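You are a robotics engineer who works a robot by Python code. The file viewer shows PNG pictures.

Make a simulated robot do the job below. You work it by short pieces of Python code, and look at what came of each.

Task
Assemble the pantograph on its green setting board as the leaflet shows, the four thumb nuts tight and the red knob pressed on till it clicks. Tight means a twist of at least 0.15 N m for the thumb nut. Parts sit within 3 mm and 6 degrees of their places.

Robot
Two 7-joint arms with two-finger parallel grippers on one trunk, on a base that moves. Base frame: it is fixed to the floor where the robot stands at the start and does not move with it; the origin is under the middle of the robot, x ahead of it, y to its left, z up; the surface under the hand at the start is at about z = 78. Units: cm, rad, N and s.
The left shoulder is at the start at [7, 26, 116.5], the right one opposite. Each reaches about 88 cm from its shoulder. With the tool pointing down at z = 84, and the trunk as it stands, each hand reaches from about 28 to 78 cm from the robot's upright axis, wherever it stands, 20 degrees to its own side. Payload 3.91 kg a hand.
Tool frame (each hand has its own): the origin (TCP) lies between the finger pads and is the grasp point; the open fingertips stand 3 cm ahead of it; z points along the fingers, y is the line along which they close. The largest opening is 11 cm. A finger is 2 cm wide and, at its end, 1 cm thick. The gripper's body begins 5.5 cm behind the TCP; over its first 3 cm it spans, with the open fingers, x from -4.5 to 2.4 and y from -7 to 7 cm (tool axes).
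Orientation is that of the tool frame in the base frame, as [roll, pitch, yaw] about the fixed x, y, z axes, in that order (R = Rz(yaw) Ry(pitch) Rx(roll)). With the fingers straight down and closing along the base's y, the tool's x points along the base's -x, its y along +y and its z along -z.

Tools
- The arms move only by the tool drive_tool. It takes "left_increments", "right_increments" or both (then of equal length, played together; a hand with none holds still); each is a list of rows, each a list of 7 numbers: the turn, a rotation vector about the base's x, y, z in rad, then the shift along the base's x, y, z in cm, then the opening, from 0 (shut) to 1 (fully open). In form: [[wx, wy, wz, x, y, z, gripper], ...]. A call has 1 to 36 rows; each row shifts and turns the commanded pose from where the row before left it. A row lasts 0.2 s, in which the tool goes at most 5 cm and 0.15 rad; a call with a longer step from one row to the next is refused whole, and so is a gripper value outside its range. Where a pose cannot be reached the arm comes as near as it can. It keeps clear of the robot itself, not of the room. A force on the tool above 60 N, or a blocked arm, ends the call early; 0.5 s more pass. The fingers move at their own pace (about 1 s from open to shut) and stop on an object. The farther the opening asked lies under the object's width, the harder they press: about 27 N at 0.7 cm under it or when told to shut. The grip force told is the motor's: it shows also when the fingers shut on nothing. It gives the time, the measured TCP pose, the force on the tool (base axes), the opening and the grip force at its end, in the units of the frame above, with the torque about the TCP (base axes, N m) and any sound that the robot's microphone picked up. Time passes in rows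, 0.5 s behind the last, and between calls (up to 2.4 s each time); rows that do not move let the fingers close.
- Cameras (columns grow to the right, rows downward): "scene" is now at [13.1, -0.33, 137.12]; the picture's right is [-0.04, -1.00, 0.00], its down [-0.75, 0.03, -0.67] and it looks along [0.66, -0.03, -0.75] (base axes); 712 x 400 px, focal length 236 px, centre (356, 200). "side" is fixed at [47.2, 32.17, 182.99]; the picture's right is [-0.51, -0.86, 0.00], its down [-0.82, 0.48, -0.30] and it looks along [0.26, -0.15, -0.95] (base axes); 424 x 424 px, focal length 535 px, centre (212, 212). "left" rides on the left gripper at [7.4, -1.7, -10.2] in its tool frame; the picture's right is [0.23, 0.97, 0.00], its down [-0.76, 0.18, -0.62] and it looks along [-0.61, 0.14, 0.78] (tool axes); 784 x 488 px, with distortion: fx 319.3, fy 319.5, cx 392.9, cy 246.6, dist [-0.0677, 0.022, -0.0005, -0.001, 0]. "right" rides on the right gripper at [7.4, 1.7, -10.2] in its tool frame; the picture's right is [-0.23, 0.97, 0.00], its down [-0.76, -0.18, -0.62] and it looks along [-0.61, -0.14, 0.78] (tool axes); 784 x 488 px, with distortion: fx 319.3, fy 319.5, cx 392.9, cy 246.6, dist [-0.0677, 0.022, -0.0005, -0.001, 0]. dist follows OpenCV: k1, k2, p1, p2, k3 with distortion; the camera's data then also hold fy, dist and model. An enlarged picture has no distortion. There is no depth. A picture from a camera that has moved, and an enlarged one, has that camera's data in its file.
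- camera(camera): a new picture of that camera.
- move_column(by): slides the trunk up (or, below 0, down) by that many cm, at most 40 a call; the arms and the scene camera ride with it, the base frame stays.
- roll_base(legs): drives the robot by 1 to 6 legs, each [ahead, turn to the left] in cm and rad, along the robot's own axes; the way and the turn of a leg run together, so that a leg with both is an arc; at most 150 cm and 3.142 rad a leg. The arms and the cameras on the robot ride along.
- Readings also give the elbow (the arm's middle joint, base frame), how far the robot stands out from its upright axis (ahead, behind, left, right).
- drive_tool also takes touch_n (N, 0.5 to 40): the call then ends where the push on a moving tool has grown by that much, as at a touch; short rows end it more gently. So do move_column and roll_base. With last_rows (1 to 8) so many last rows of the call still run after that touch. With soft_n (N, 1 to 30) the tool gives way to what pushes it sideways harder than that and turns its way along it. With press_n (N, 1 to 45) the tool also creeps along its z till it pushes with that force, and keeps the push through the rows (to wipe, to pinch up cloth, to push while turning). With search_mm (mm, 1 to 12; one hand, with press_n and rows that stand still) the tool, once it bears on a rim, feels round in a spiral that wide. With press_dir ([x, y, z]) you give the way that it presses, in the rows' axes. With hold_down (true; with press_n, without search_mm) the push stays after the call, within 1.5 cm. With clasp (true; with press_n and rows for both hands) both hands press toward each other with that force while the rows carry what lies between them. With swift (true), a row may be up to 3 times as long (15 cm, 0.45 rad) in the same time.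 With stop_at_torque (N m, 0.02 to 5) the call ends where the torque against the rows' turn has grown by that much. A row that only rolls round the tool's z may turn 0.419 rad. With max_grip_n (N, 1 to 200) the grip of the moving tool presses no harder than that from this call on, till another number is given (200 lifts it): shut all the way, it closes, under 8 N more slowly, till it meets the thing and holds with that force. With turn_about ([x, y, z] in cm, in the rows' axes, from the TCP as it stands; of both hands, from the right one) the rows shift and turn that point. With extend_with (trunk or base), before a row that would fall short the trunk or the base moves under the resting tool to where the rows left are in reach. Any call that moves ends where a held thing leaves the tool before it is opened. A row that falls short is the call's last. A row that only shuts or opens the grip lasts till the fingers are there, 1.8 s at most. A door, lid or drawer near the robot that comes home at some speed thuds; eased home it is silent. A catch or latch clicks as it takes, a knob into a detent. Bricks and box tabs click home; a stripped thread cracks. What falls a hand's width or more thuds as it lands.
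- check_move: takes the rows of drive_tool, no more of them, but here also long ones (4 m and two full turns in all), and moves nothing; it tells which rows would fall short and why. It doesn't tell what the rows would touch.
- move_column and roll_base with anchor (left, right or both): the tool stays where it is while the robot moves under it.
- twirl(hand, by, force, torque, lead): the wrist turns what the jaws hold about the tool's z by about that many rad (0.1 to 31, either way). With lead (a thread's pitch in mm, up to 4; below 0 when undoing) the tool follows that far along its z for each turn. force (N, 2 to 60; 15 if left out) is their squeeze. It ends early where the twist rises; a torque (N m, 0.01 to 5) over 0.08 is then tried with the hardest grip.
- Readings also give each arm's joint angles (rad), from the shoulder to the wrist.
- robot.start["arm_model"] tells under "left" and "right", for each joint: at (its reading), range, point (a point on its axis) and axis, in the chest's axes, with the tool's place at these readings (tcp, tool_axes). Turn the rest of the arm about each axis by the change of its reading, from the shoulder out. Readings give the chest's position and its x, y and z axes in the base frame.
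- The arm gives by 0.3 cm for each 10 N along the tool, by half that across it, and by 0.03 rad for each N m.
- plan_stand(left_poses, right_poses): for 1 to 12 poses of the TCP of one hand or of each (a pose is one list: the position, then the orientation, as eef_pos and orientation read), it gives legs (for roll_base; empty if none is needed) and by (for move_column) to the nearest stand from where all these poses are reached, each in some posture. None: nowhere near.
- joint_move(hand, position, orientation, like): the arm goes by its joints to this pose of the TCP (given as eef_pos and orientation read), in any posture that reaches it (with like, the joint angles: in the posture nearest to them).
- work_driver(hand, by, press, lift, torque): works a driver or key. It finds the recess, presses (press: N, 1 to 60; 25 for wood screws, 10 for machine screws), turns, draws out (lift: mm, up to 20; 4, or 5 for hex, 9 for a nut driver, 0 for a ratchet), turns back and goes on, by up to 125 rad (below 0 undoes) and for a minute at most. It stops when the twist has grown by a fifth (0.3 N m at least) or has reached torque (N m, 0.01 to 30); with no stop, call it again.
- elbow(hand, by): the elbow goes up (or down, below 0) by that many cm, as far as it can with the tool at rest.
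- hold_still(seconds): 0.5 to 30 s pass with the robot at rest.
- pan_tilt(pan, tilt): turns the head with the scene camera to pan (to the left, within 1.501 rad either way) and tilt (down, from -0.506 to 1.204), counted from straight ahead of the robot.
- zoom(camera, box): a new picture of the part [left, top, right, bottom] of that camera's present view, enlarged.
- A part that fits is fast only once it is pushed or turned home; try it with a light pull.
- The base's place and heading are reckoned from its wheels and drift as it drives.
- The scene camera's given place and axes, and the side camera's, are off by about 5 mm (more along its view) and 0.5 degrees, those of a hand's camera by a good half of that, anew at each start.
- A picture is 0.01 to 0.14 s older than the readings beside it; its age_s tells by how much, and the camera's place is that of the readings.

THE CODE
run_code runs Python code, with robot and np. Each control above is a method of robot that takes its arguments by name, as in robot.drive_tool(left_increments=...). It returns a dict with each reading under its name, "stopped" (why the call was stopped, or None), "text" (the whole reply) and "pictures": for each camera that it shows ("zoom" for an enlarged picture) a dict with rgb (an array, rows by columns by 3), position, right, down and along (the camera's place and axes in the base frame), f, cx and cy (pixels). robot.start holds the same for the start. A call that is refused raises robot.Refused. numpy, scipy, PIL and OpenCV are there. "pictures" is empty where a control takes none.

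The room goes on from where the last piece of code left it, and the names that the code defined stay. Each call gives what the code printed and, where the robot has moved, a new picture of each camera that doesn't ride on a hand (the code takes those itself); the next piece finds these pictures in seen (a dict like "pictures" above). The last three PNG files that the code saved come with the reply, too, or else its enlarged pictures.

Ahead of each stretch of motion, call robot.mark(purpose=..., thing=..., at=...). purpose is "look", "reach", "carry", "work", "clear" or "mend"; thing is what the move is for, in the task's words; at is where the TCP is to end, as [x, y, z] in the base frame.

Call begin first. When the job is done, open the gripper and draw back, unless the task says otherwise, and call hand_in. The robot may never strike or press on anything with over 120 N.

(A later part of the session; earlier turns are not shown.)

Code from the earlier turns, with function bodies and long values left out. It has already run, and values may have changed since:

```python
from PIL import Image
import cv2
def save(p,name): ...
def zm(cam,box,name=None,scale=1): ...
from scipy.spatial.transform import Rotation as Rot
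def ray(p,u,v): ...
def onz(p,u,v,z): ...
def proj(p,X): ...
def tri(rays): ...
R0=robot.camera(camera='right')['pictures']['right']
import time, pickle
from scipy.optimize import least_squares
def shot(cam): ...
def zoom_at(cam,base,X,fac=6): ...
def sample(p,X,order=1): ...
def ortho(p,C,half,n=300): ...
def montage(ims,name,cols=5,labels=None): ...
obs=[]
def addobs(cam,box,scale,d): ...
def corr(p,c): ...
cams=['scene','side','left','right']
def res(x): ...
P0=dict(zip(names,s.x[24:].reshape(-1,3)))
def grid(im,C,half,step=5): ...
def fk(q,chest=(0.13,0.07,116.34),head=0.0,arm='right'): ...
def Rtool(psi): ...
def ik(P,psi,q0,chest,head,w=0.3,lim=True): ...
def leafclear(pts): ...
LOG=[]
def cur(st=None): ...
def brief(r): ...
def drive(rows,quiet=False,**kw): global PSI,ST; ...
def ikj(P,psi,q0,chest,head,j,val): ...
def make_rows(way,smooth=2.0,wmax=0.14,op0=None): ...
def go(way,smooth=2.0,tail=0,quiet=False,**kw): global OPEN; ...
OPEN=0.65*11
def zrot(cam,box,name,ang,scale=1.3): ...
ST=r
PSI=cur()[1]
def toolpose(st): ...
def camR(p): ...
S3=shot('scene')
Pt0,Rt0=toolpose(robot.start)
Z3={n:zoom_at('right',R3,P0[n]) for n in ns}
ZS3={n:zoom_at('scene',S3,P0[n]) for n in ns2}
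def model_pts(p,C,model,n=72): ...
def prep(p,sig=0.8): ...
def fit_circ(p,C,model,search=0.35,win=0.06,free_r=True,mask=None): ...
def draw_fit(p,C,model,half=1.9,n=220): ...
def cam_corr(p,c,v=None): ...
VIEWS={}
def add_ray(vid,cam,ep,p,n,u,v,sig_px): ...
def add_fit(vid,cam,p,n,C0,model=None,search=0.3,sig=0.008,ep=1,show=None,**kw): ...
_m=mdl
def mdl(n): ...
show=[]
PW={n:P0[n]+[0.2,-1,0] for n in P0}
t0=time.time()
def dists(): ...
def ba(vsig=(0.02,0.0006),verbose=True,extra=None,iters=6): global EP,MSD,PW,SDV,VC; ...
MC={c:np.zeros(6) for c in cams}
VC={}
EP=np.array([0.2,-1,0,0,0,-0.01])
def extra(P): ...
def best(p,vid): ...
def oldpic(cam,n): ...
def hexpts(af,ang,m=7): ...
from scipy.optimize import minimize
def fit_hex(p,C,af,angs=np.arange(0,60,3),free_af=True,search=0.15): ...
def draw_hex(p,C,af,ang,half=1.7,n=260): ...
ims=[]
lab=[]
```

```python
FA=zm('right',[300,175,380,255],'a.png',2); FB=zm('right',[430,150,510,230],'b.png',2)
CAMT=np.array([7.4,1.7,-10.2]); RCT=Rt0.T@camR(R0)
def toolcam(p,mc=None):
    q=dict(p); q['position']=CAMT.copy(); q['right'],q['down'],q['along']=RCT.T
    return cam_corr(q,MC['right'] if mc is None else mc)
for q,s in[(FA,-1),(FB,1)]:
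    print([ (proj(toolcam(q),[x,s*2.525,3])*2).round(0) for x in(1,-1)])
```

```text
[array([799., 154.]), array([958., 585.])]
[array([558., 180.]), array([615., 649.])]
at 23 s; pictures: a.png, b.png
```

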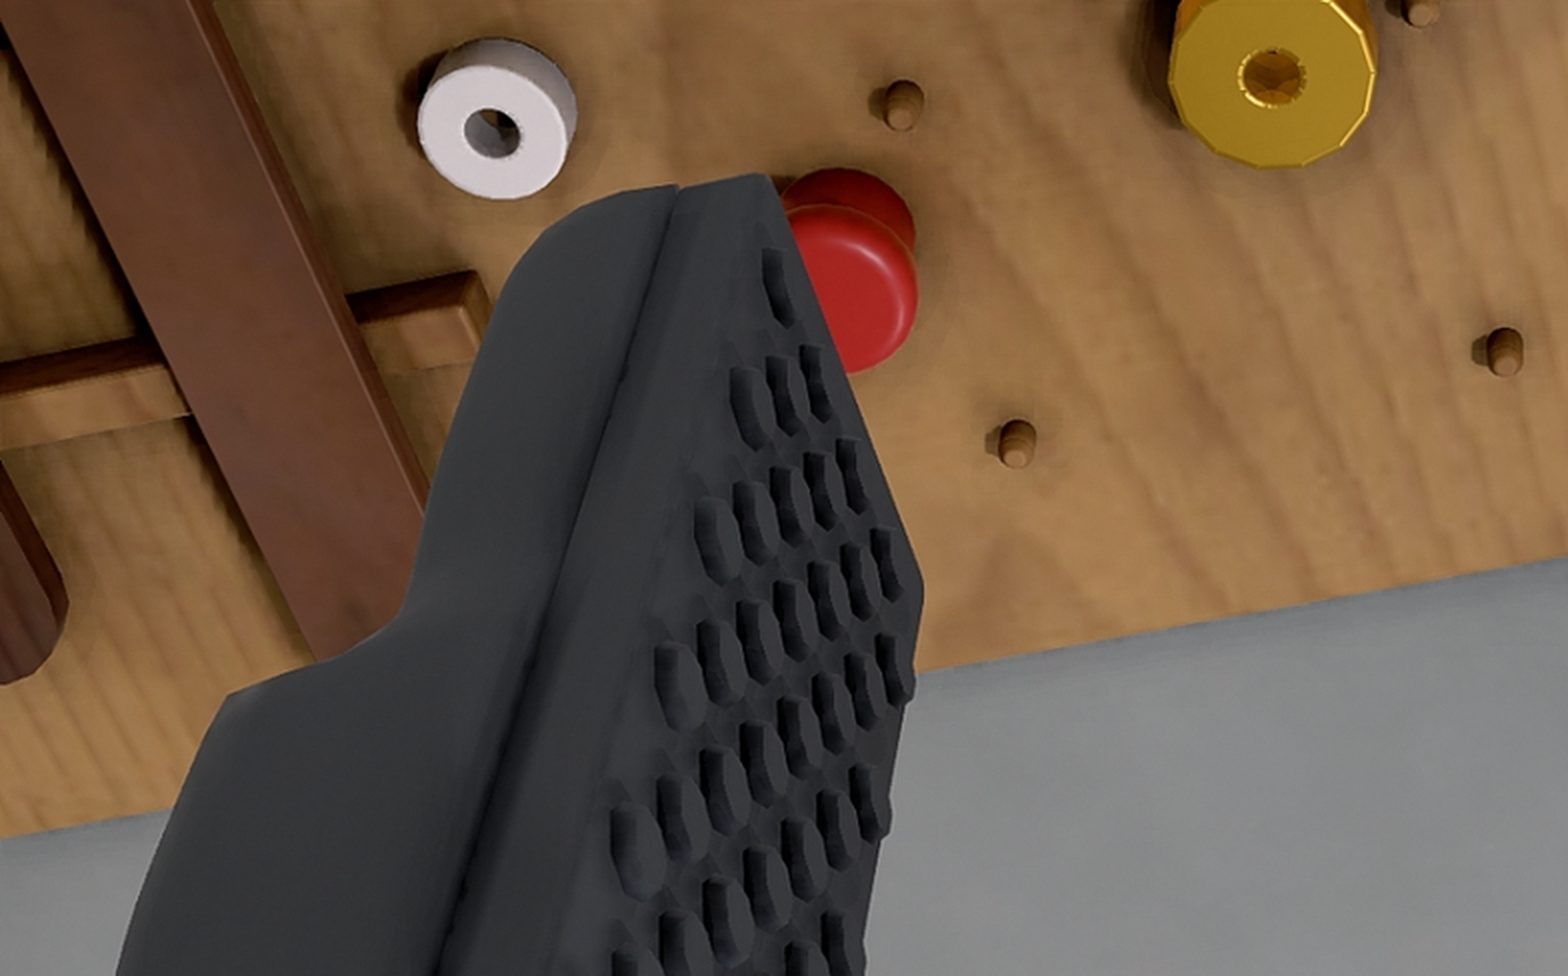

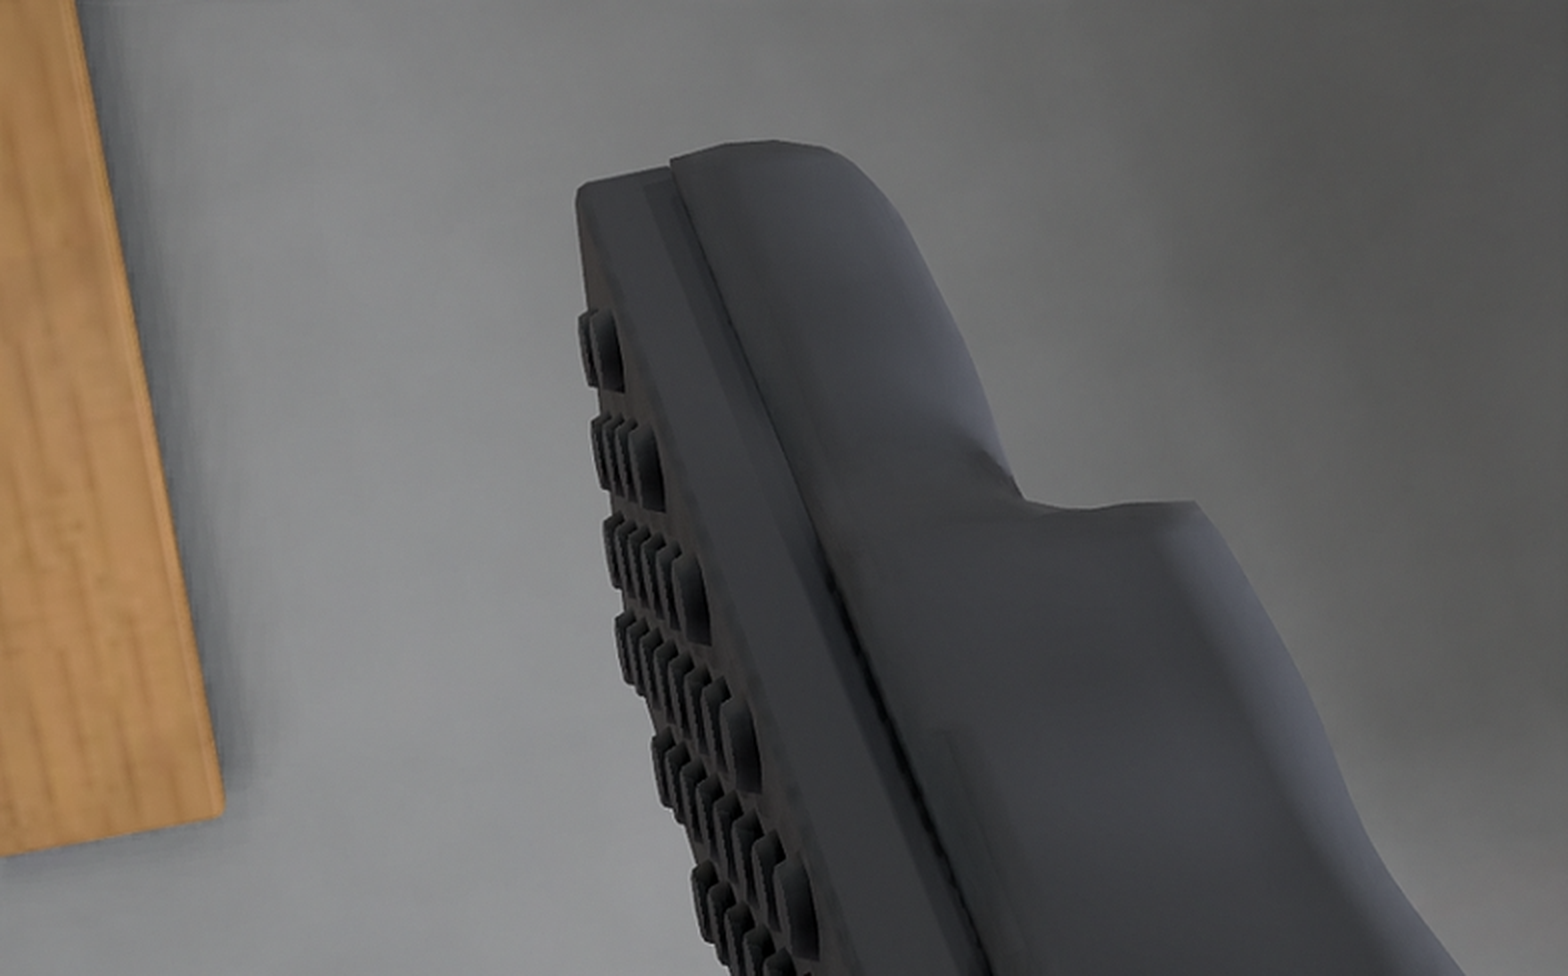

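```python
CH=(11.99,26.26,116.47); HD=np.arctan2(0.3658,0.9307)
SH=np.array([0.5,-0.85,0]); LTL=np.array([47.4,7.0,104.5])+SH; LTR=np.array([50.64,-35.3,104.4])+[0.1,-0.7,0]
def shelfclear(pts):
    m=99
    for a,b in [(1,3),(3,4),(4,5)]:
        S=pts[a]+np.linspace(0,1,25)[:,None]*(pts[b]-pts[a]); dx=np.maximum(68.3-0.065*S[:,1]-S[:,0],0); dz=np.maximum(139.5-S[:,2],0); m=min(m,np.hypot(dx,dz).min())
    return m
q=np.array(ST['right_joint angles']); pts,t,R=fk(q,CH,HD); print(t,ST['right_eef_pos'],pts[3],ST['right_elbow'])
for s in np.linspace(0,1,6):
    P=np.array([53.5,29.6,112])*(1-s)+s*np.array([56.86,35.14,88]); out=''
    for j,val in [(2,-2.3),(4,-1.22)]:
        qq,e=ikj(P,94,q,CH,HD,j,val); pts,_,_=fk(qq,CH,HD); out+=' %s %s shelf %.1f leaf %.1f |'%(qq.round(2),pts[3].round(0),shelfclear(pts),leafclear(pts))
    print(out)
```

```text
[ 53.567  29.675 111.978] [53.47, 29.59, 112.02] [ 56.477   4.999 141.594] [56.54, 4.8, 141.69]
 [ 2.68  0.19 -2.3   2.15 -0.62  0.7   2.19] [ 47.   7. 149.] shelf 15.4 leaf 23.3 | [ 2.35  0.35 -1.78  2.13 -1.22  0.65  2.12] [ 56.   5. 142.] shelf 11.6 leaf 22.2 |
 [ 2.56  0.16 -2.3   2.16 -0.63  0.57  2.21] [ 50.   9. 147.] shelf 16.2 leaf 23.2 | [ 2.22  0.32 -1.79  2.14 -1.22  0.52  2.15] [ 59.   7. 138.] shelf 9.0 leaf 21.3 |
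 [ 2.43  0.13 -2.3   2.15 -0.66  0.44  2.21] [ 53.  12. 144.] shelf 14.1 leaf 22.7 | [ 2.11  0.29 -1.82  2.13 -1.22  0.39  2.15] [ 61.   9. 135.] shelf 8.2 leaf 20.1 |
 [ 2.29  0.1  -2.3   2.11 -0.69  0.33  2.2 ] [ 56.  14. 140.] shelf 11.0 leaf 21.9 | [ 1.99  0.25 -1.85  2.09 -1.22  0.27  2.13] [ 63.  11. 131.] shelf 10.0 leaf 18.8 |
 [ 2.14  0.07 -2.3   2.05 -0.74  0.24  2.17] [ 59.  16. 135.] shelf 9.4 leaf 20.7 | [ 1.88  0.22 -1.89  2.02 -1.22  0.16  2.09] [ 64.  13. 127.] shelf 13.3 leaf 17.2 |
 [ 2.    0.05 -2.3   1.97 -0.77  0.16  2.12] [ 61.  18. 131.] shelf 11.1 leaf 19.2 | [ 1.76  0.19 -1.91  1.93 -1.22  0.07  2.03] [ 64.  14. 122.] shelf 17.3 leaf 15.4 |
at 23 s; pictures: none, as the robot has not moved
```

```python
for x,y in [(53.5,29.6),(49,30),(45,30),(49,36),(49,24),(44,36)]:
    out=''
    for z in (110,106,102,98,94):
        qq,e=ikj(np.array([x,y,z]),94,q,CH,HD,4,-1.22); pts,_,_=fk(qq,CH,HD); out+=' %s %.1f |'%(pts[3].round(0),shelfclear(pts))
    print(x,y,out,qq.round(2))
zm('side',[330,40,424,200],'a.png',1.5)
```

```text
53.5 29.6  [ 58.   5. 140.] 10.4 | [ 60.   6. 138.] 8.6 | [ 61.   8. 135.] 8.2 | [ 63.   9. 131.] 9.5 | [ 64.  10. 128.] 12.0 | [ 1.92  0.3  -1.87  2.24 -1.22  0.14  2.22]
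49 30  [ 58.   7. 140.] 10.3 | [ 59.   8. 137.] 8.6 | [ 61.  10. 135.] 8.3 | [ 62.  11. 132.] 9.6 | [ 63.  13. 128.] 12.0 | [ 1.91  0.22 -1.82  2.35 -1.22  0.12  2.41]
45 30  [ 57.   9. 140.] 10.3 | [ 59.  11. 137.] 8.8 | [ 60.  12. 135.] 8.6 | [ 61.  14. 132.] 9.9 | [ 62.  16. 128.] 12.2 | [ 1.91  0.13 -1.77  2.44 -1.22  0.1   2.6 ]
49 36  [ 56.  13. 140.] 11.0 | [ 58.  14. 137.] 9.4 | [ 60.  15. 134.] 9.1 | [ 61.  16. 131.] 10.3 | [ 62.  17. 128.] 12.7 | [ 1.9   0.09 -1.81  2.15 -1.22  0.16  2.36]
49 24  [ 58.   1. 140.] 10.6 | [ 60.   2. 137.] 8.7 | [ 61.   4. 135.] 8.3 | [ 61.   6. 135.] 8.2 | [ 64.   8. 130.] 10.8 | [ 1.96  0.35 -1.89  2.51 -1.17  0.08  2.43]
44 36  [ 56.  14. 140.] 11.5 | [ 57.  16. 138.] 10.0 | [ 59.  18. 135.] 9.8 | [ 60.  19. 131.] 10.9 | [ 60.  21. 128.] 13.1 | [ 1.9  -0.   -1.76  2.25 -1.22  0.14  2.56]
at 23 s; pictures: a.png
```

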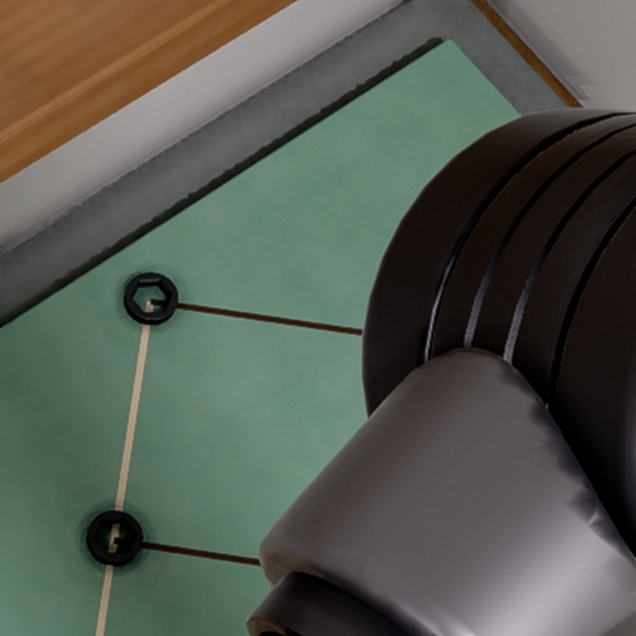

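```python
DIFF=[]
def look(vid=None):
    """hand picture; gives the TCP pose from the camera's place"""
    global CAM,TP,TR,TPSI
    CAM=shot('right'); TR=camR(CAM)@RCT.T; TP=CAM['position']-TR@CAMT
    TPSI=np.degrees(np.arctan2(-TR[1,0],-TR[0,0])); TPSI+=360*round((PSI-TPSI)/360)
    P,ps,R=cur(); DIFF.append((R.T@(CAM['position']-P),Rot.from_matrix((R.T@camR(CAM))@RCT.T).as_rotvec()))
    print('cam TCP',TP,'psi %.2f'%TPSI,'tilt',TR[:2,2].round(4),'| reading-cam',(P-TP).round(2),'%.2f'%(ps-TPSI))
    return CAM
def visible(X,margin=15):
    u,v=proj(cam_corr(CAM,MC['right']),X); c=camR(CAM).T@(np.array(X)-CAM['position'])
    return c[2]>0 and np.hypot(c[0],c[1])/c[2]<1.6 and margin<u<784-margin and margin<v<345-(u-160)*0.155-margin
def hz(X,size=4.5):
    """enlarged hand picture showing about size cm round X"""
    c=camR(CAM).T@(np.array(X)-CAM['position']); fac=float(np.clip(488/(size*319/c[2]*np.linalg.norm(c)/c[2]),1.5,6))
    return zoom_at('right',cam_corr(CAM,MC['right']),X,fac)
robot.mark(purpose='reach',thing='first steel bolt',at=[56.86,35.14,83.3])
B=PW['b3']
r=go([((45.5,37,105),94,3.5,3.5),((50,37,94),94,None,3.5),((B[0],B[1],88.5),94,2.2,3)],smooth=3)
save(look(),'a.png')
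print([n for n in PW if visible(PW[n])])
```

```text
t=26.0 stop: None | P [56.87 35.25 88.55] psi 93.94 tilt [-0.002 -0.003] F [-0.3, 0.7, 0.7] T [0.01, 0.0, 0.04] open 2.24 grip 0.0
   q [1.861, 0.155, -2.046, 1.944, -1.073, 0.122, 2.053] elbow [63.26, 15.1, 125.87]
   >> right joints allow a turn about the tool's z of: [0.873, -5.061]
cam TCP [56.878 35.259 88.83 ] psi 94.09 tilt [-0.003 -0.002] | reading-cam [-0.01 -0.01 -0.28] -0.15
['LDl', 'LDm', 'LLl', 'LLm', 'SDr', 'SLl', 'b3', 'bb', 'knob', 'nutB', 'nutC', 'nutD', 'sp3', 'sp4']
at 26 s; pictures: scene, side, a.png
```

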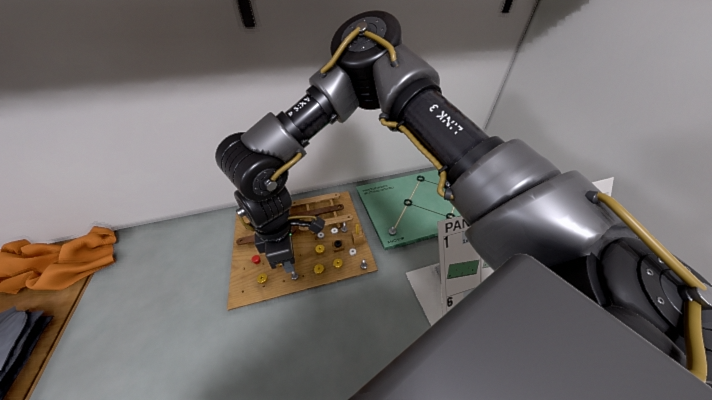

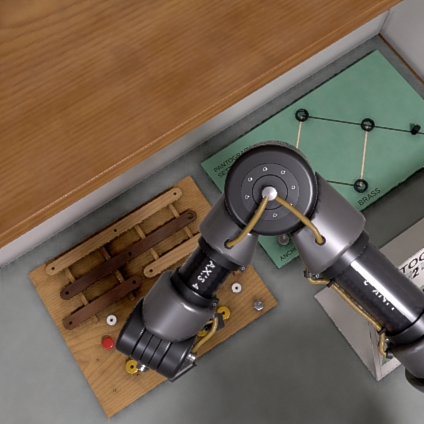

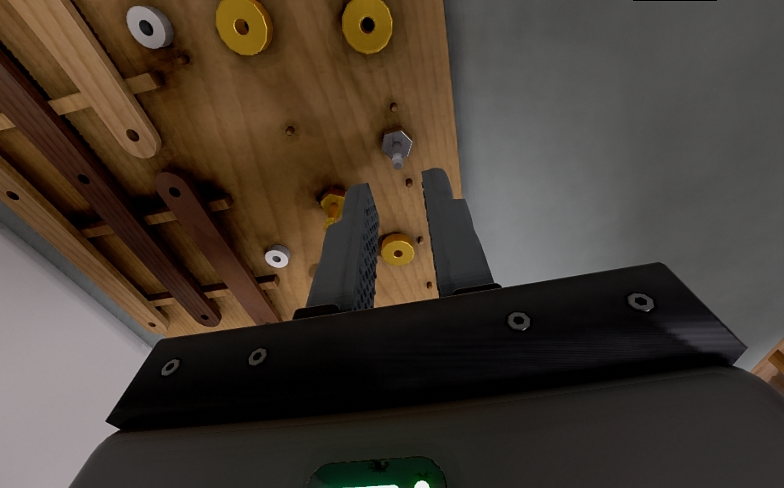

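```python
def survey(vid,ns,search=0.25,name='a.png'):
    show=[]; Z={}
    for n in ns:
        Z[n]=p=hz(PW[n]); C,rr,e=add_fit(vid,'right',p,n,PW[n],search=search,show=show); print(n,(C-PW[n])[:2],rr,round(e,4))
    if name: montage([s[0] for s in show],name,7,[s[1] for s in show])
    return Z
Z4=survey('r4',['LDl','LDm','LLm','LLl','SDr','SLl','nutB','nutC','nutD','sp3','sp4'])
ba(extra=extra,verbose=3)
pb=hz(PW['b3']-[0,0,1.5]); Image.fromarray(pb['rgb']).resize((1568,976),Image.LANCZOS).save('b.png')
for n in['nutB','nutC','sp3','SLl','b3','n1']: print(n,PW[n],SDV[n])
```

```text
LDl [0.175 0.099] [0.347] 0.0016
LDm [ 0.243 -0.01 ] [0.348] 0.0012
LLm [0.333 0.006] [0.348] 0.0018
LLl [0.243 0.122] [0.348] 0.0009
SDr [ 0.184 -0.001] [0.358] 0.0052
SLl [ 0.184 -0.039] [0.355] 0.0034
nutB [ 0.036 -0.095] [0.34 1.24] 0.0028
nutC [ 0.111 -0.095] [0.34 1.24] 0.002
nutD [0.021 0.052] [0.34 1.17] 0.0035
sp3 [ 0.166 -0.094] [0.338 0.906] 0.0016
sp4 [0.112 0.04 ] [0.338 0.903] 0.0017
right mount [-0.3134, 0.0997, 0.3313, -0.002, 0.0003, -0.0004] +- [0.0583, 0.1083, 0.098, 0.0009, 0.0012, 0.0013] epoch [ 0.582 -0.828  0.131  0.001  0.    -0.01 ]
r3 16 rms 0.41 vc [ 0.001  0.014 -0.059] [ 0.545 -0.446 -0.921]
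s3 19 rms 0.31 vc [ 0.002 -0.002 -0.002] [ 0.229 -0.044 -0.211]
r4 11 rms 0.30 vc [-0.002 -0.017  0.067] [-0.272  0.217  1.096]
nutB [57.405 28.805 80.364] [0.059 0.056 0.137]
nutC [63.458 27.832 80.361] [0.059 0.058 0.137]
sp3 [68.453 27.018 79.875] [0.059 0.06  0.137]
SLl [72.011 31.663 80.639] [0.063 0.063 0.137]
b3 [56.896 35.118 82.891] [0.074 0.064 0.154]
n1 [74.759 -2.877 80.781] [0.069 0.066 0.142]
at 26 s; pictures: a.png, b.png
```

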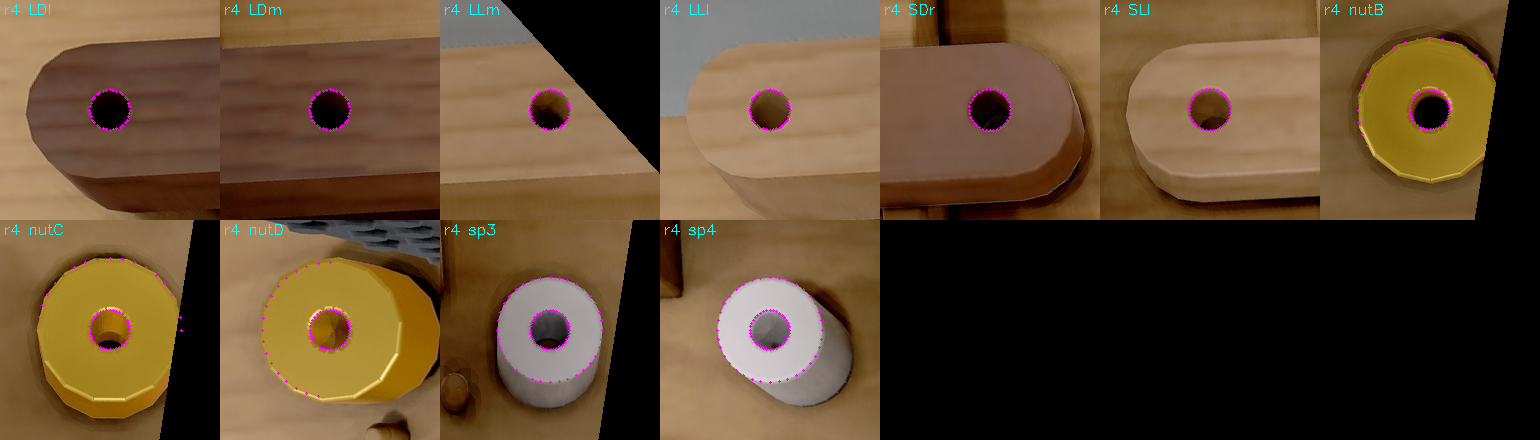

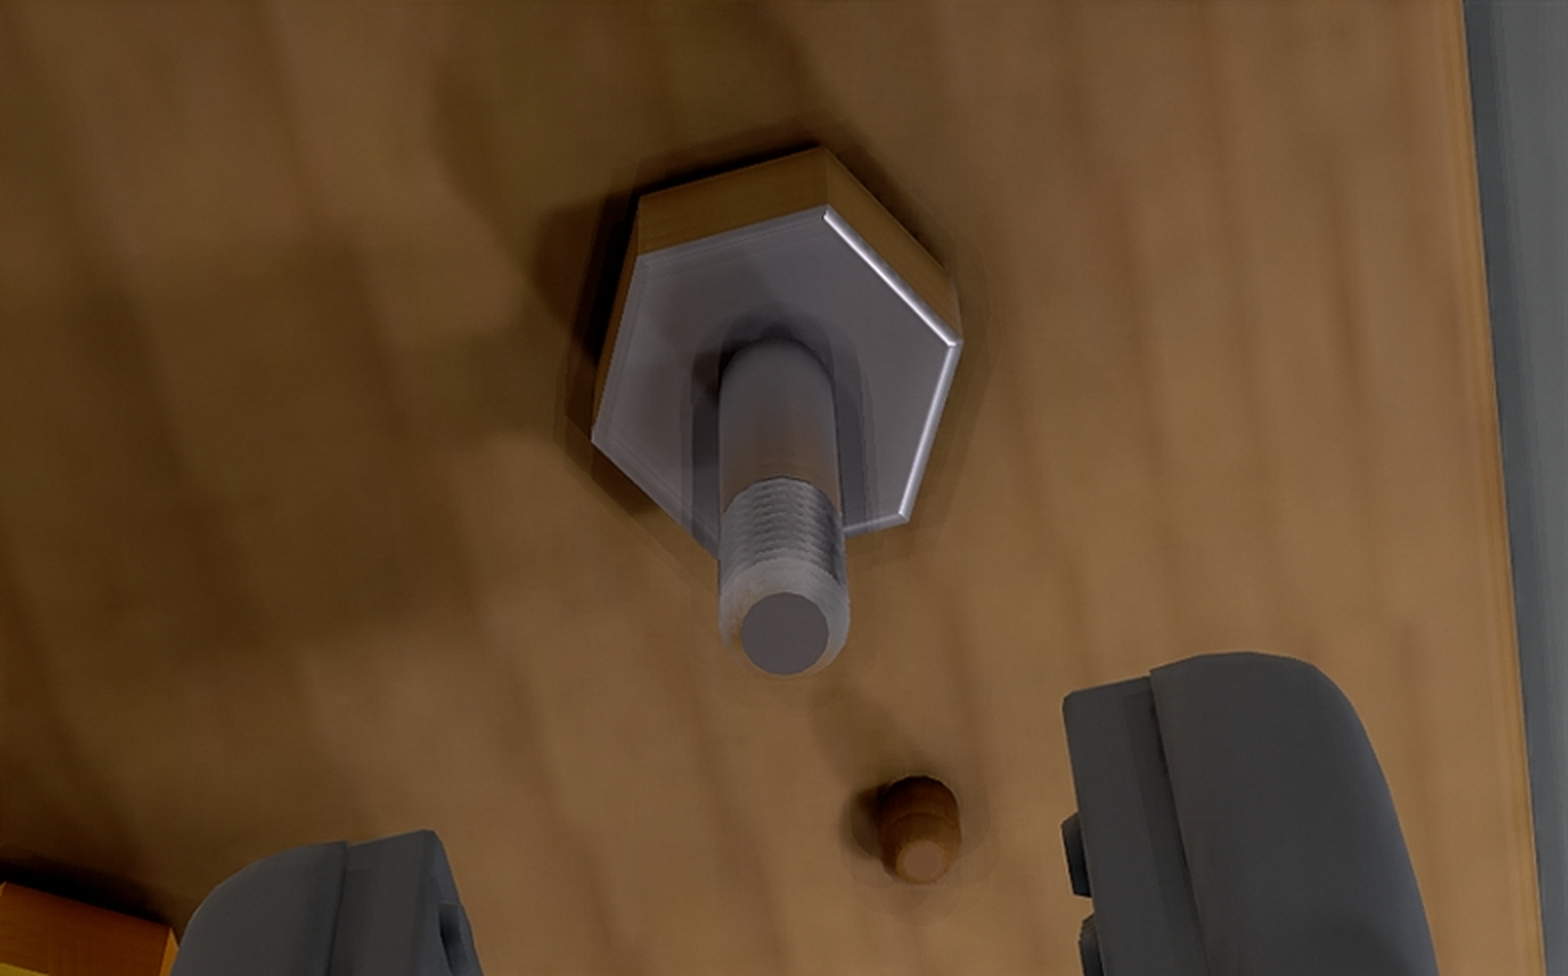

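```python
VS=(0.06,0.0015)
def reading(st=None):
    st=st or ST
    R=Rot.from_euler('xyz',st['right_orientation']).as_matrix()
    psi=np.degrees(np.arctan2(-R[1,0],-R[0,0])); psi+=360*round((PSI-psi)/360)
    return np.array(st['right_eef_pos'],float),psi,R
EST=reading()
def cur(st=None): return reading(st) if st is not None else EST
def drive(rows,quiet=False,**kw):
    global ST,PSI,EST
    rows=np.array(rows,float)
    r=robot.drive_tool(right_increments=rows.tolist(),**kw); ST=r
    if r['stopped'] is None or abs(rows[:,2].sum())<2: PSI+=np.degrees(rows[:,2].sum())
    PSI=reading()[1]; LOG.append(r['text'])
    if r['stopped'] is None and 'press_n' not in kw and 'soft_n' not in kw:
        R=EST[2]
        for w in rows[:,:3]: R=Rot.from_rotvec(w).as_matrix()@R
        EST=(EST[0]+rows[:,3:6].sum(0),EST[1]+np.degrees(rows[:,2].sum()),R)
        if np.linalg.norm(EST[0]-reading()[0])>0.6: print('   !! off the plan by',reading()[0]-EST[0]); EST=reading()
    else: EST=reading()
    if not quiet: brief(r)
    return r
RD={}
def locate(vid):
    """TCP pose from the fitted view"""
    global EST
    V=VIEWS[vid]; c=VC[vid]; R=V['R']@Rot.from_rotvec(c[3:]).as_matrix()@RCT.T
    P=V['pos']+V['R']@c[:3]-R@CAMT; psi=np.degrees(np.arctan2(-R[1,0],-R[0,0])); psi+=360*round((PSI-psi)/360)
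    rd=reading(); print('located',P,'psi %.2f'%psi,'tilt',R[:2,2].round(4),'| plan-loc',(EST[0]-P).round(2),'%.2f'%(EST[1]-psi),'read-loc',(rd[0]-P).round(2),'%.2f'%(rd[1]-psi),'cam-loc',(TP-P).round(2),'%.2f'%(TPSI-psi))
    EST=(P,psi,R); return EST
def look():
    global CAM,TP,TR,TPSI
    CAM=shot('right'); TR=camR(CAM)@RCT.T; TP=CAM['position']-TR@CAMT
    TPSI=np.degrees(np.arctan2(-TR[1,0],-TR[0,0])); TPSI+=360*round((PSI-TPSI)/360)
    return CAM
_m2=mdl
def mdl(n):
    if n in('b1','b2','b3','bb') or n.startswith('t_'): return [(0.197,0,'all')]
    return _m2(n)
show=[]
print(add_fit('r4','right',pb,'b3',PW['b3'],search=0.2,show=show))
print(add_fit('r3','right',Z3['b3'],'b3',PW['b3'],search=0.15,show=show))
print(add_fit('r3','right',Z3['bb'],'bb',PW['bb'],search=0.15,show=show))
ba(vsig=VS,extra=extra,verbose=3); locate('r4'); print(PW['b3'],SDV['b3'])
pq=best(pb,'r4')
for z in (79.7,79.8,79.9,80.0):
    C,a,af=fit_hex(pq,np.r_[PW['b3'][:2],z],1.7,angs=[33,36]); print(z,C-PW['b3'],a,af)
show.append((draw_hex(pq,C,af,a),'hex'))
montage([s[0] for s in show],'a.png',4)
```

```text
(array([56.912, 35.156, 82.891]), array([0.198]), 0.0008269962091745513)
(array([56.891, 35.178, 82.891]), array([0.199]), 0.003038086765727849)
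(array([61.693, 38.612, 82.878]), array([0.282]), 0.004846100017886789)
right mount [-0.299, 0.0569, 0.2924, -0.0025, -0.0, -0.0008] +- [0.0827, 0.1214, 0.113, 0.0014, 0.0016, 0.0017] epoch [ 0.581 -0.895  0.094  0.     0.    -0.01 ]
r3 18 rms 0.29 vc [ 0.003  0.039 -0.063] [ 1.407 -0.301 -0.788]
s3 19 rms 0.28 vc [ 0.016 -0.004 -0.006] [ 0.562  0.036 -0.203]
r4 12 rms 0.22 vc [-0.005 -0.051  0.107] [-0.719 -0.233  0.866]
located [56.891 35.291 88.72 ] psi 94.04 tilt [-0.003 -0.002] | plan-loc [-0.02 -0.04 -0.17] -0.10 read-loc [-0.02 -0.04 -0.17] -0.10 cam-loc [-0.01 -0.03  0.11] 0.05
[56.905 35.102 82.878] [0.095 0.097 0.15 ]
79.7 [ 0.028  0.109 -3.178] 35.6813348069314 1.7084129730160231
79.8 [ 0.024  0.071 -3.078] 36.00631011964418 1.700291974945069
79.9 [ 0.019  0.033 -2.978] 36.01315638327297 1.6913556293786451
80.0 [ 0.015 -0.006 -2.878] 35.691436773580854 1.6818659721471652
at 26 s; pictures: a.png
```

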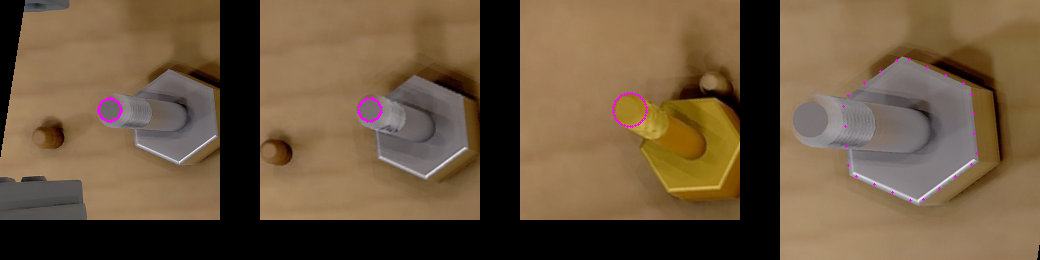

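```python
VIEWS['r3']['obs'].pop('bb')
def rows_hold(n,op): return np.tile(np.r_[np.zeros(6),op/11.],(n,1))
def run(rows,quiet=False,**kw):
    global OPEN
    assert len(rows)<=36,len(rows)
    r=drive(rows,quiet=quiet,**kw); OPEN=rows[-1][6]*11; return r
B=PW['b3']
robot.mark(purpose='reach',thing='first steel bolt',at=[B[0],B[1],83.45])
rows=np.r_[make_rows([((B[0],B[1],83.45),94,1.8,2.0)],2),rows_hold(1,1.8),rows_hold(1,0)]
r=run(rows)
save(look(),'a.png')
Z5=survey('r5',['SDr','SLl','LDm','LDl','sp4','nutB','nutC'][:5],name='c.png')
ba(vsig=VS,extra=extra,verbose=3); locate('r5')
pb=hz(np.r_[B[:2],80.6],4); Image.fromarray(pb['rgb']).resize((1568,976),Image.LANCZOS).save('b.png')
```

```text
t=28.1 stop: None | P [56.8  35.08 83.29] psi 94.06 tilt [ 0.005 -0.004] F [0.2, -0.6, -0.5] T [-0.01, 0.02, 0.0] open 0.42 grip 27.4
   q [1.754, 0.131, -2.114, 1.895, -1.03, 0.014, 2.023] elbow [63.78, 16.47, 122.25]
   >> right joints allow a turn about the tool's z of: [1.047, -5.061]
SDr [ 0.026 -0.078] [0.347] 0.006
SLl [ 0.016 -0.067] [0.347] 0.0039
LDm [ 0.002 -0.091] [0.342] 0.002
LDl [ 0.202 -0.148] [0.321] 0.0362
sp4 [ 0.069 -0.088] [0.334 0.892] 0.0013
right mount [-0.2889, 0.0384, 0.2881, -0.0025, 0.0004, -0.0012] +- [0.082, 0.1206, 0.1125, 0.0013, 0.0016, 0.0017] epoch [ 0.579 -0.926  0.075  0.001  0.    -0.011]
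s3 19 rms 0.30 vc [ 0.013 -0.005 -0.006] [0.572 0.399 0.343]
r4 12 rms 0.74 vc [-0.022 -0.057  0.146] [-1.327 -1.87   2.188]
r5 5 rms 3.05 vc [ 0.021  0.016 -0.075] [ 1.315  3.646 -3.27 ]
located [56.834 35.061 83.422] psi 94.09 tilt [ 0.003 -0.004] | plan-loc [0.07 0.04 0.03] -0.09 read-loc [-0.03  0.02 -0.13] -0.03 cam-loc [ 0.07  0.04 -0.06] -0.28
at 28 s; pictures: scene, side, a.png, c.png, b.png
```

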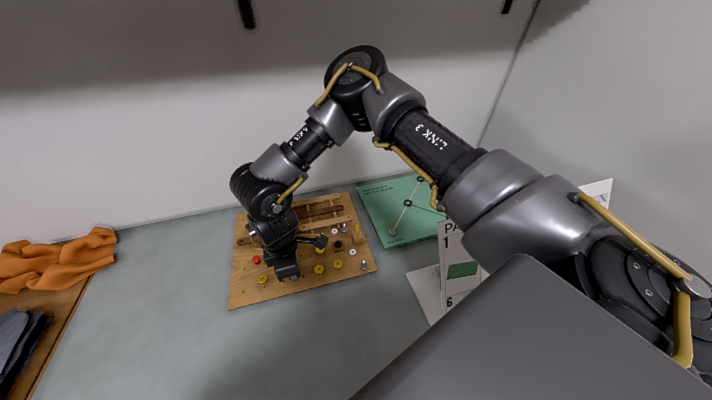

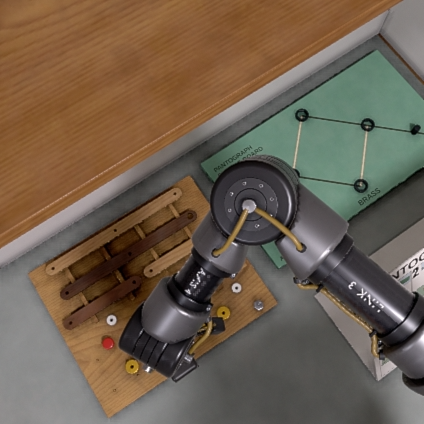

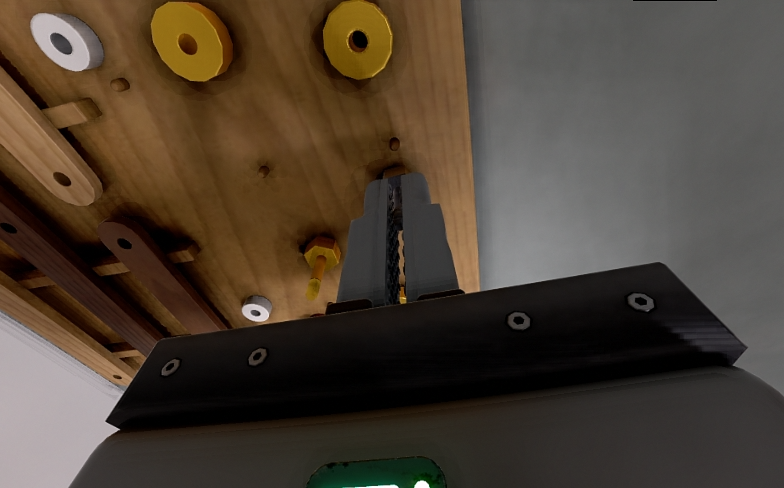

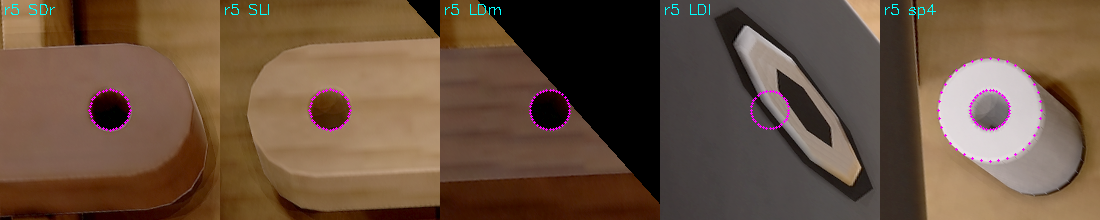

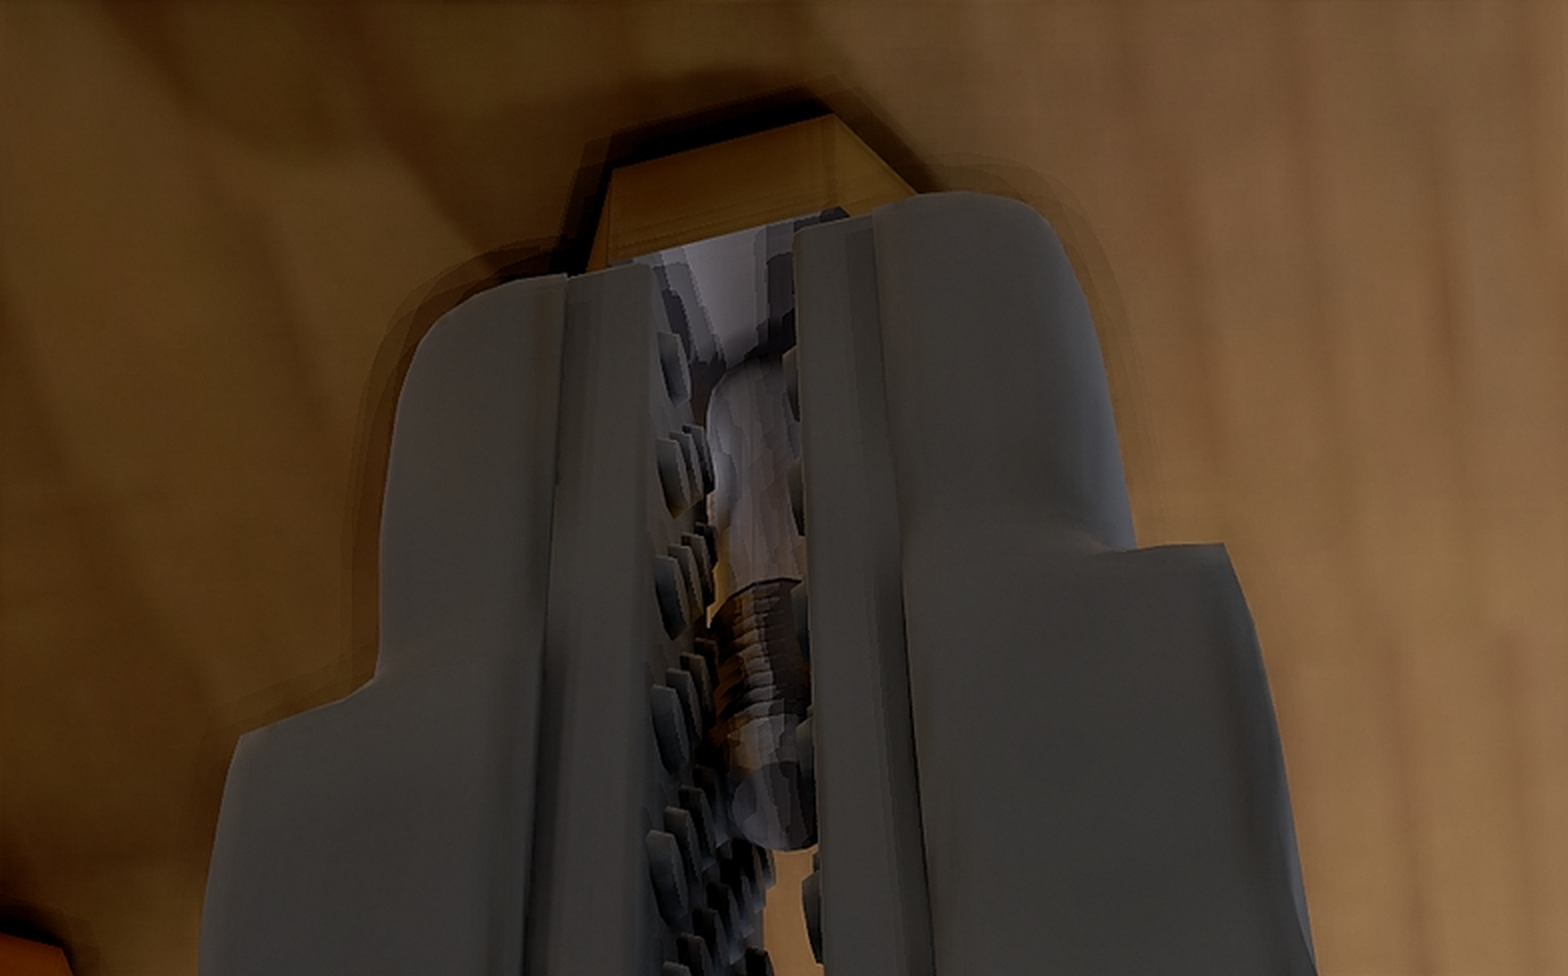

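```python
VIEWS['r5']['obs'].pop('LDl')
GONE={'b3'}
def hidden(X,rad=0.5):
    """is X hidden by the hand's body or fingers, or outside the picture?"""
    pc=cam_corr(CAM,MC['right']); X=np.array(X); o=ST['right_opening']
    for d in [(0,0,0),(rad,0,0),(-rad,0,0),(0,rad,0),(0,-rad,0)]:
        Y=X+d; c=camR(CAM).T@(Y-CAM['position'])
        if c[2]<=0 or np.hypot(c[0],c[1])/c[2]>1.65: return True
        u,v=proj(pc,Y)
        if not(3<u<781 and 3<v<338-(u-158)*0.153) and not (3<v<340 and (3<u<150 or 750<u<781)): return True
        a=TR.T@(pc['position']-TP); b=TR.T@(Y-TP)
        for z in np.linspace(-5,3.05,18):
            if z>b[2]: break
            x=a+(b-a)*(z-a[2])/(b[2]-a[2])
            if abs(x[0])<1.05+0.035*(3-z) and o/2-0.05<abs(x[1])<o/2+(1.15 if z>0.6 else 1.7): return True
    return False
STABLE=['LDl','LDm','LDr','LLl','LLm','LLr','SDl','SDr','SLl','SLr','nutA','nutB','nutC','nutD','sp1','sp2','sp3','sp4','holder','n1','n2','n3','nb']
def survey(vid,ns=None,search=0.25,name='a.png',maxd=42,verbose=False):
    show=[]; Z={}
    if ns is None: ns=[n for n in STABLE if n not in GONE and np.linalg.norm(PW[n]-CAM['position'])<maxd and not hidden(PW[n],max(m[0] for m in mdl(n))+0.1)]
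    for n in ns:
        Z[n]=p=hz(PW[n]); C,rr,e=add_fit(vid,'right',p,n,PW[n],search=search,show=show)
        r0=np.array([m[0] for m in mdl(n)]); bad=e>0.011 or np.any(abs(rr-r0)>0.035+0.02*r0)
        if verbose or bad: print(n,(C-PW[n])[:2],rr,round(e,4),'REJECT' if bad else '')
        if bad: VIEWS[vid]['obs'].pop(n)
    if name and show: montage([s[0] for s in show],name,7,[s[1] for s in show])
    return Z
Z5=survey('r5',['nutB','nutC','sp3'],name=None,verbose=True)
ba(vsig=VS,extra=extra,verbose=3); locate('r5')
pq=best(pb,'r5'); P,psi,R=EST
for z in (78.85,78.95,79.05):
    c1=onz(pq,612/2,168/2,z); c2=onz(pq,832/2,114/2,z); d=c2-c1; m=(c1+c2)/2; n=np.array([-d[1],d[0],0])/np.linalg.norm(d); n*=np.sign(n@(P-m))
    print(z,'edge',np.linalg.norm(d).round(3),'normal',np.degrees(np.arctan2(n[1],n[0])).round(1),'centre',m+n*0.85,'in tool',R.T@(m+n*0.85-P))
print(PW['b3'], 'tip',onz(pq,778/2,805/2,PW['b3'][2]), 'top corner',onz(pq,836/2,207/2,PW['b3'][2]-2.92),onz(pq,832/2,114/2,PW['b3'][2]-3.92))
```

```text
nutB [ 0.027 -0.024] [0.337 1.227] 0.0024 
nutC [ 0.023 -0.034] [0.335 1.229] 0.002 
sp3 [ 0.017 -0.042] [0.336 0.897] 0.0019 
right mount [-0.2855, 0.0474, 0.2901, -0.0026, -0.0002, -0.0011] +- [0.0818, 0.1204, 0.1125, 0.0013, 0.0016, 0.0017] epoch [ 0.582 -0.914  0.095  0.001  0.    -0.011]
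s3 19 rms 0.29 vc [ 0.015 -0.005 -0.005] [0.593 0.232 0.046]
r4 12 rms 0.23 vc [-0.028 -0.055  0.117] [-0.573 -0.854  1.687]
r5 7 rms 0.13 vc [ 0.032  0.006 -0.025] [-0.22   1.339 -1.952]
located [56.858 35.096 83.389] psi 93.95 tilt [ 0.004 -0.003] | plan-loc [-0.02 -0.04  0.03] 0.14 read-loc [-0.06 -0.02 -0.1 ] 0.11 cam-loc [ 0.05 -0.   -0.03] -0.14
78.85 edge 0.99 normal 95.7 centre [56.915 35.207 78.85 ] in tool [-0.121 -0.046  4.538]
78.95 edge 0.984 normal 95.7 centre [56.908 35.162 78.95 ] in tool [-0.076 -0.036  4.439]
79.05 edge 0.977 normal 95.7 centre [56.901 35.117 79.05 ] in tool [-0.031 -0.026  4.339]
[56.924 35.093 82.863] tip [56.903 35.102 82.863] top corner [56.504 34.224 79.943] [56.504 34.27  78.943]
at 28 s; pictures: 140_zoom.png, 141_zoom.png, 142_zoom.png
```

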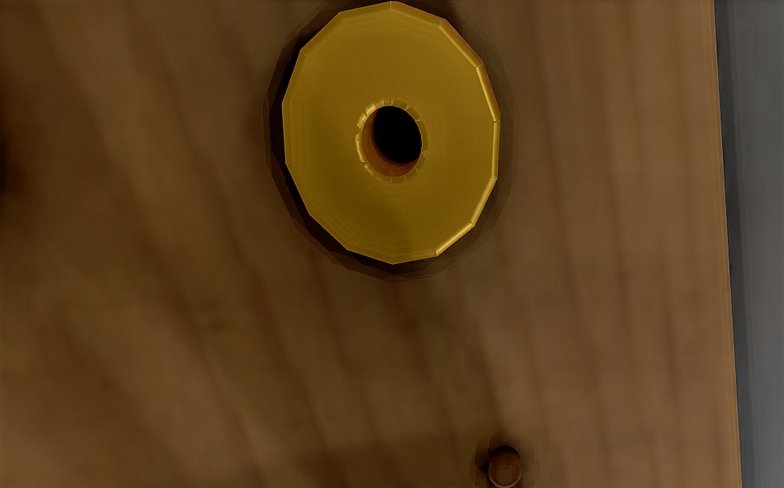

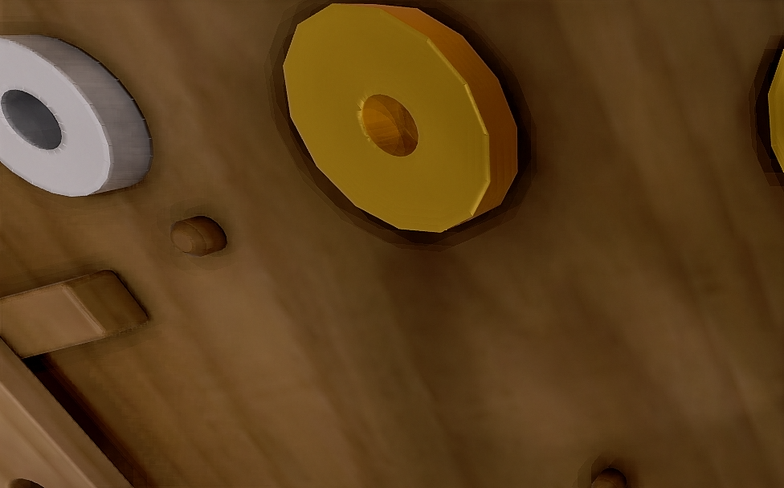

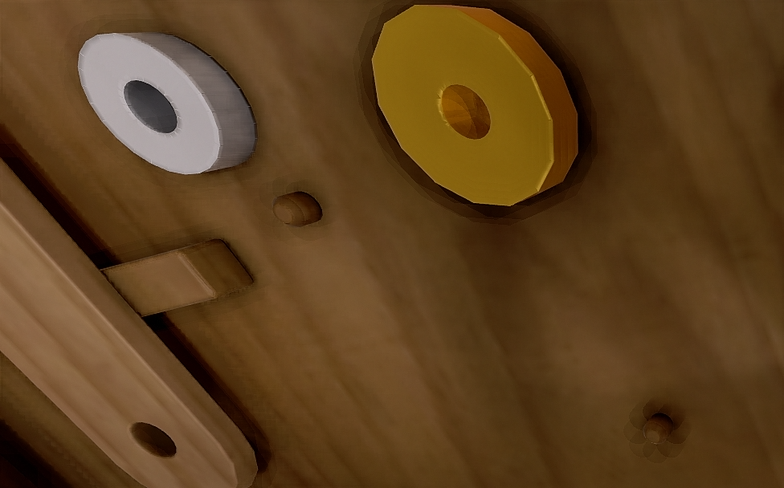

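```python
N=PW['n1']; P=EST[0]
robot.mark(purpose='carry',thing='steel bolt into the left nest',at=[N[0],N[1],84.3])
r=go([((P[0],P[1],88),94,None,2.5),((60.5,27,93.3),93.6,None,4),((69,9,93.3),93.2,None,4.5),((N[0],N[1],88.7),92.85,None,3.5)],smooth=3)
save(look(),'a.png')
pb=hz(N+[0,0,1.2],5); Image.fromarray(pb['rgb']).resize((1568,976),Image.LANCZOS).save('b.png')
Z6=survey('r6',name='c.png',verbose=True,maxd=45)
```

```text
t=31.8 stop: None | P [74.87 -3.1  88.54] psi 92.62 tilt [-0.005  0.005] F [0.6, -0.5, -0.6] T [0.01, 0.04, -0.02] open 0.42 grip 27.0
   q [1.983, 1.058, -2.279, 1.684, -1.206, 0.168, 0.913] elbow [57.89, -17.94, 122.91]
   >> right joints allow a turn about the tool's z of: [2.094, -3.84]
at 32 s; pictures: scene, side, a.png, b.png
```

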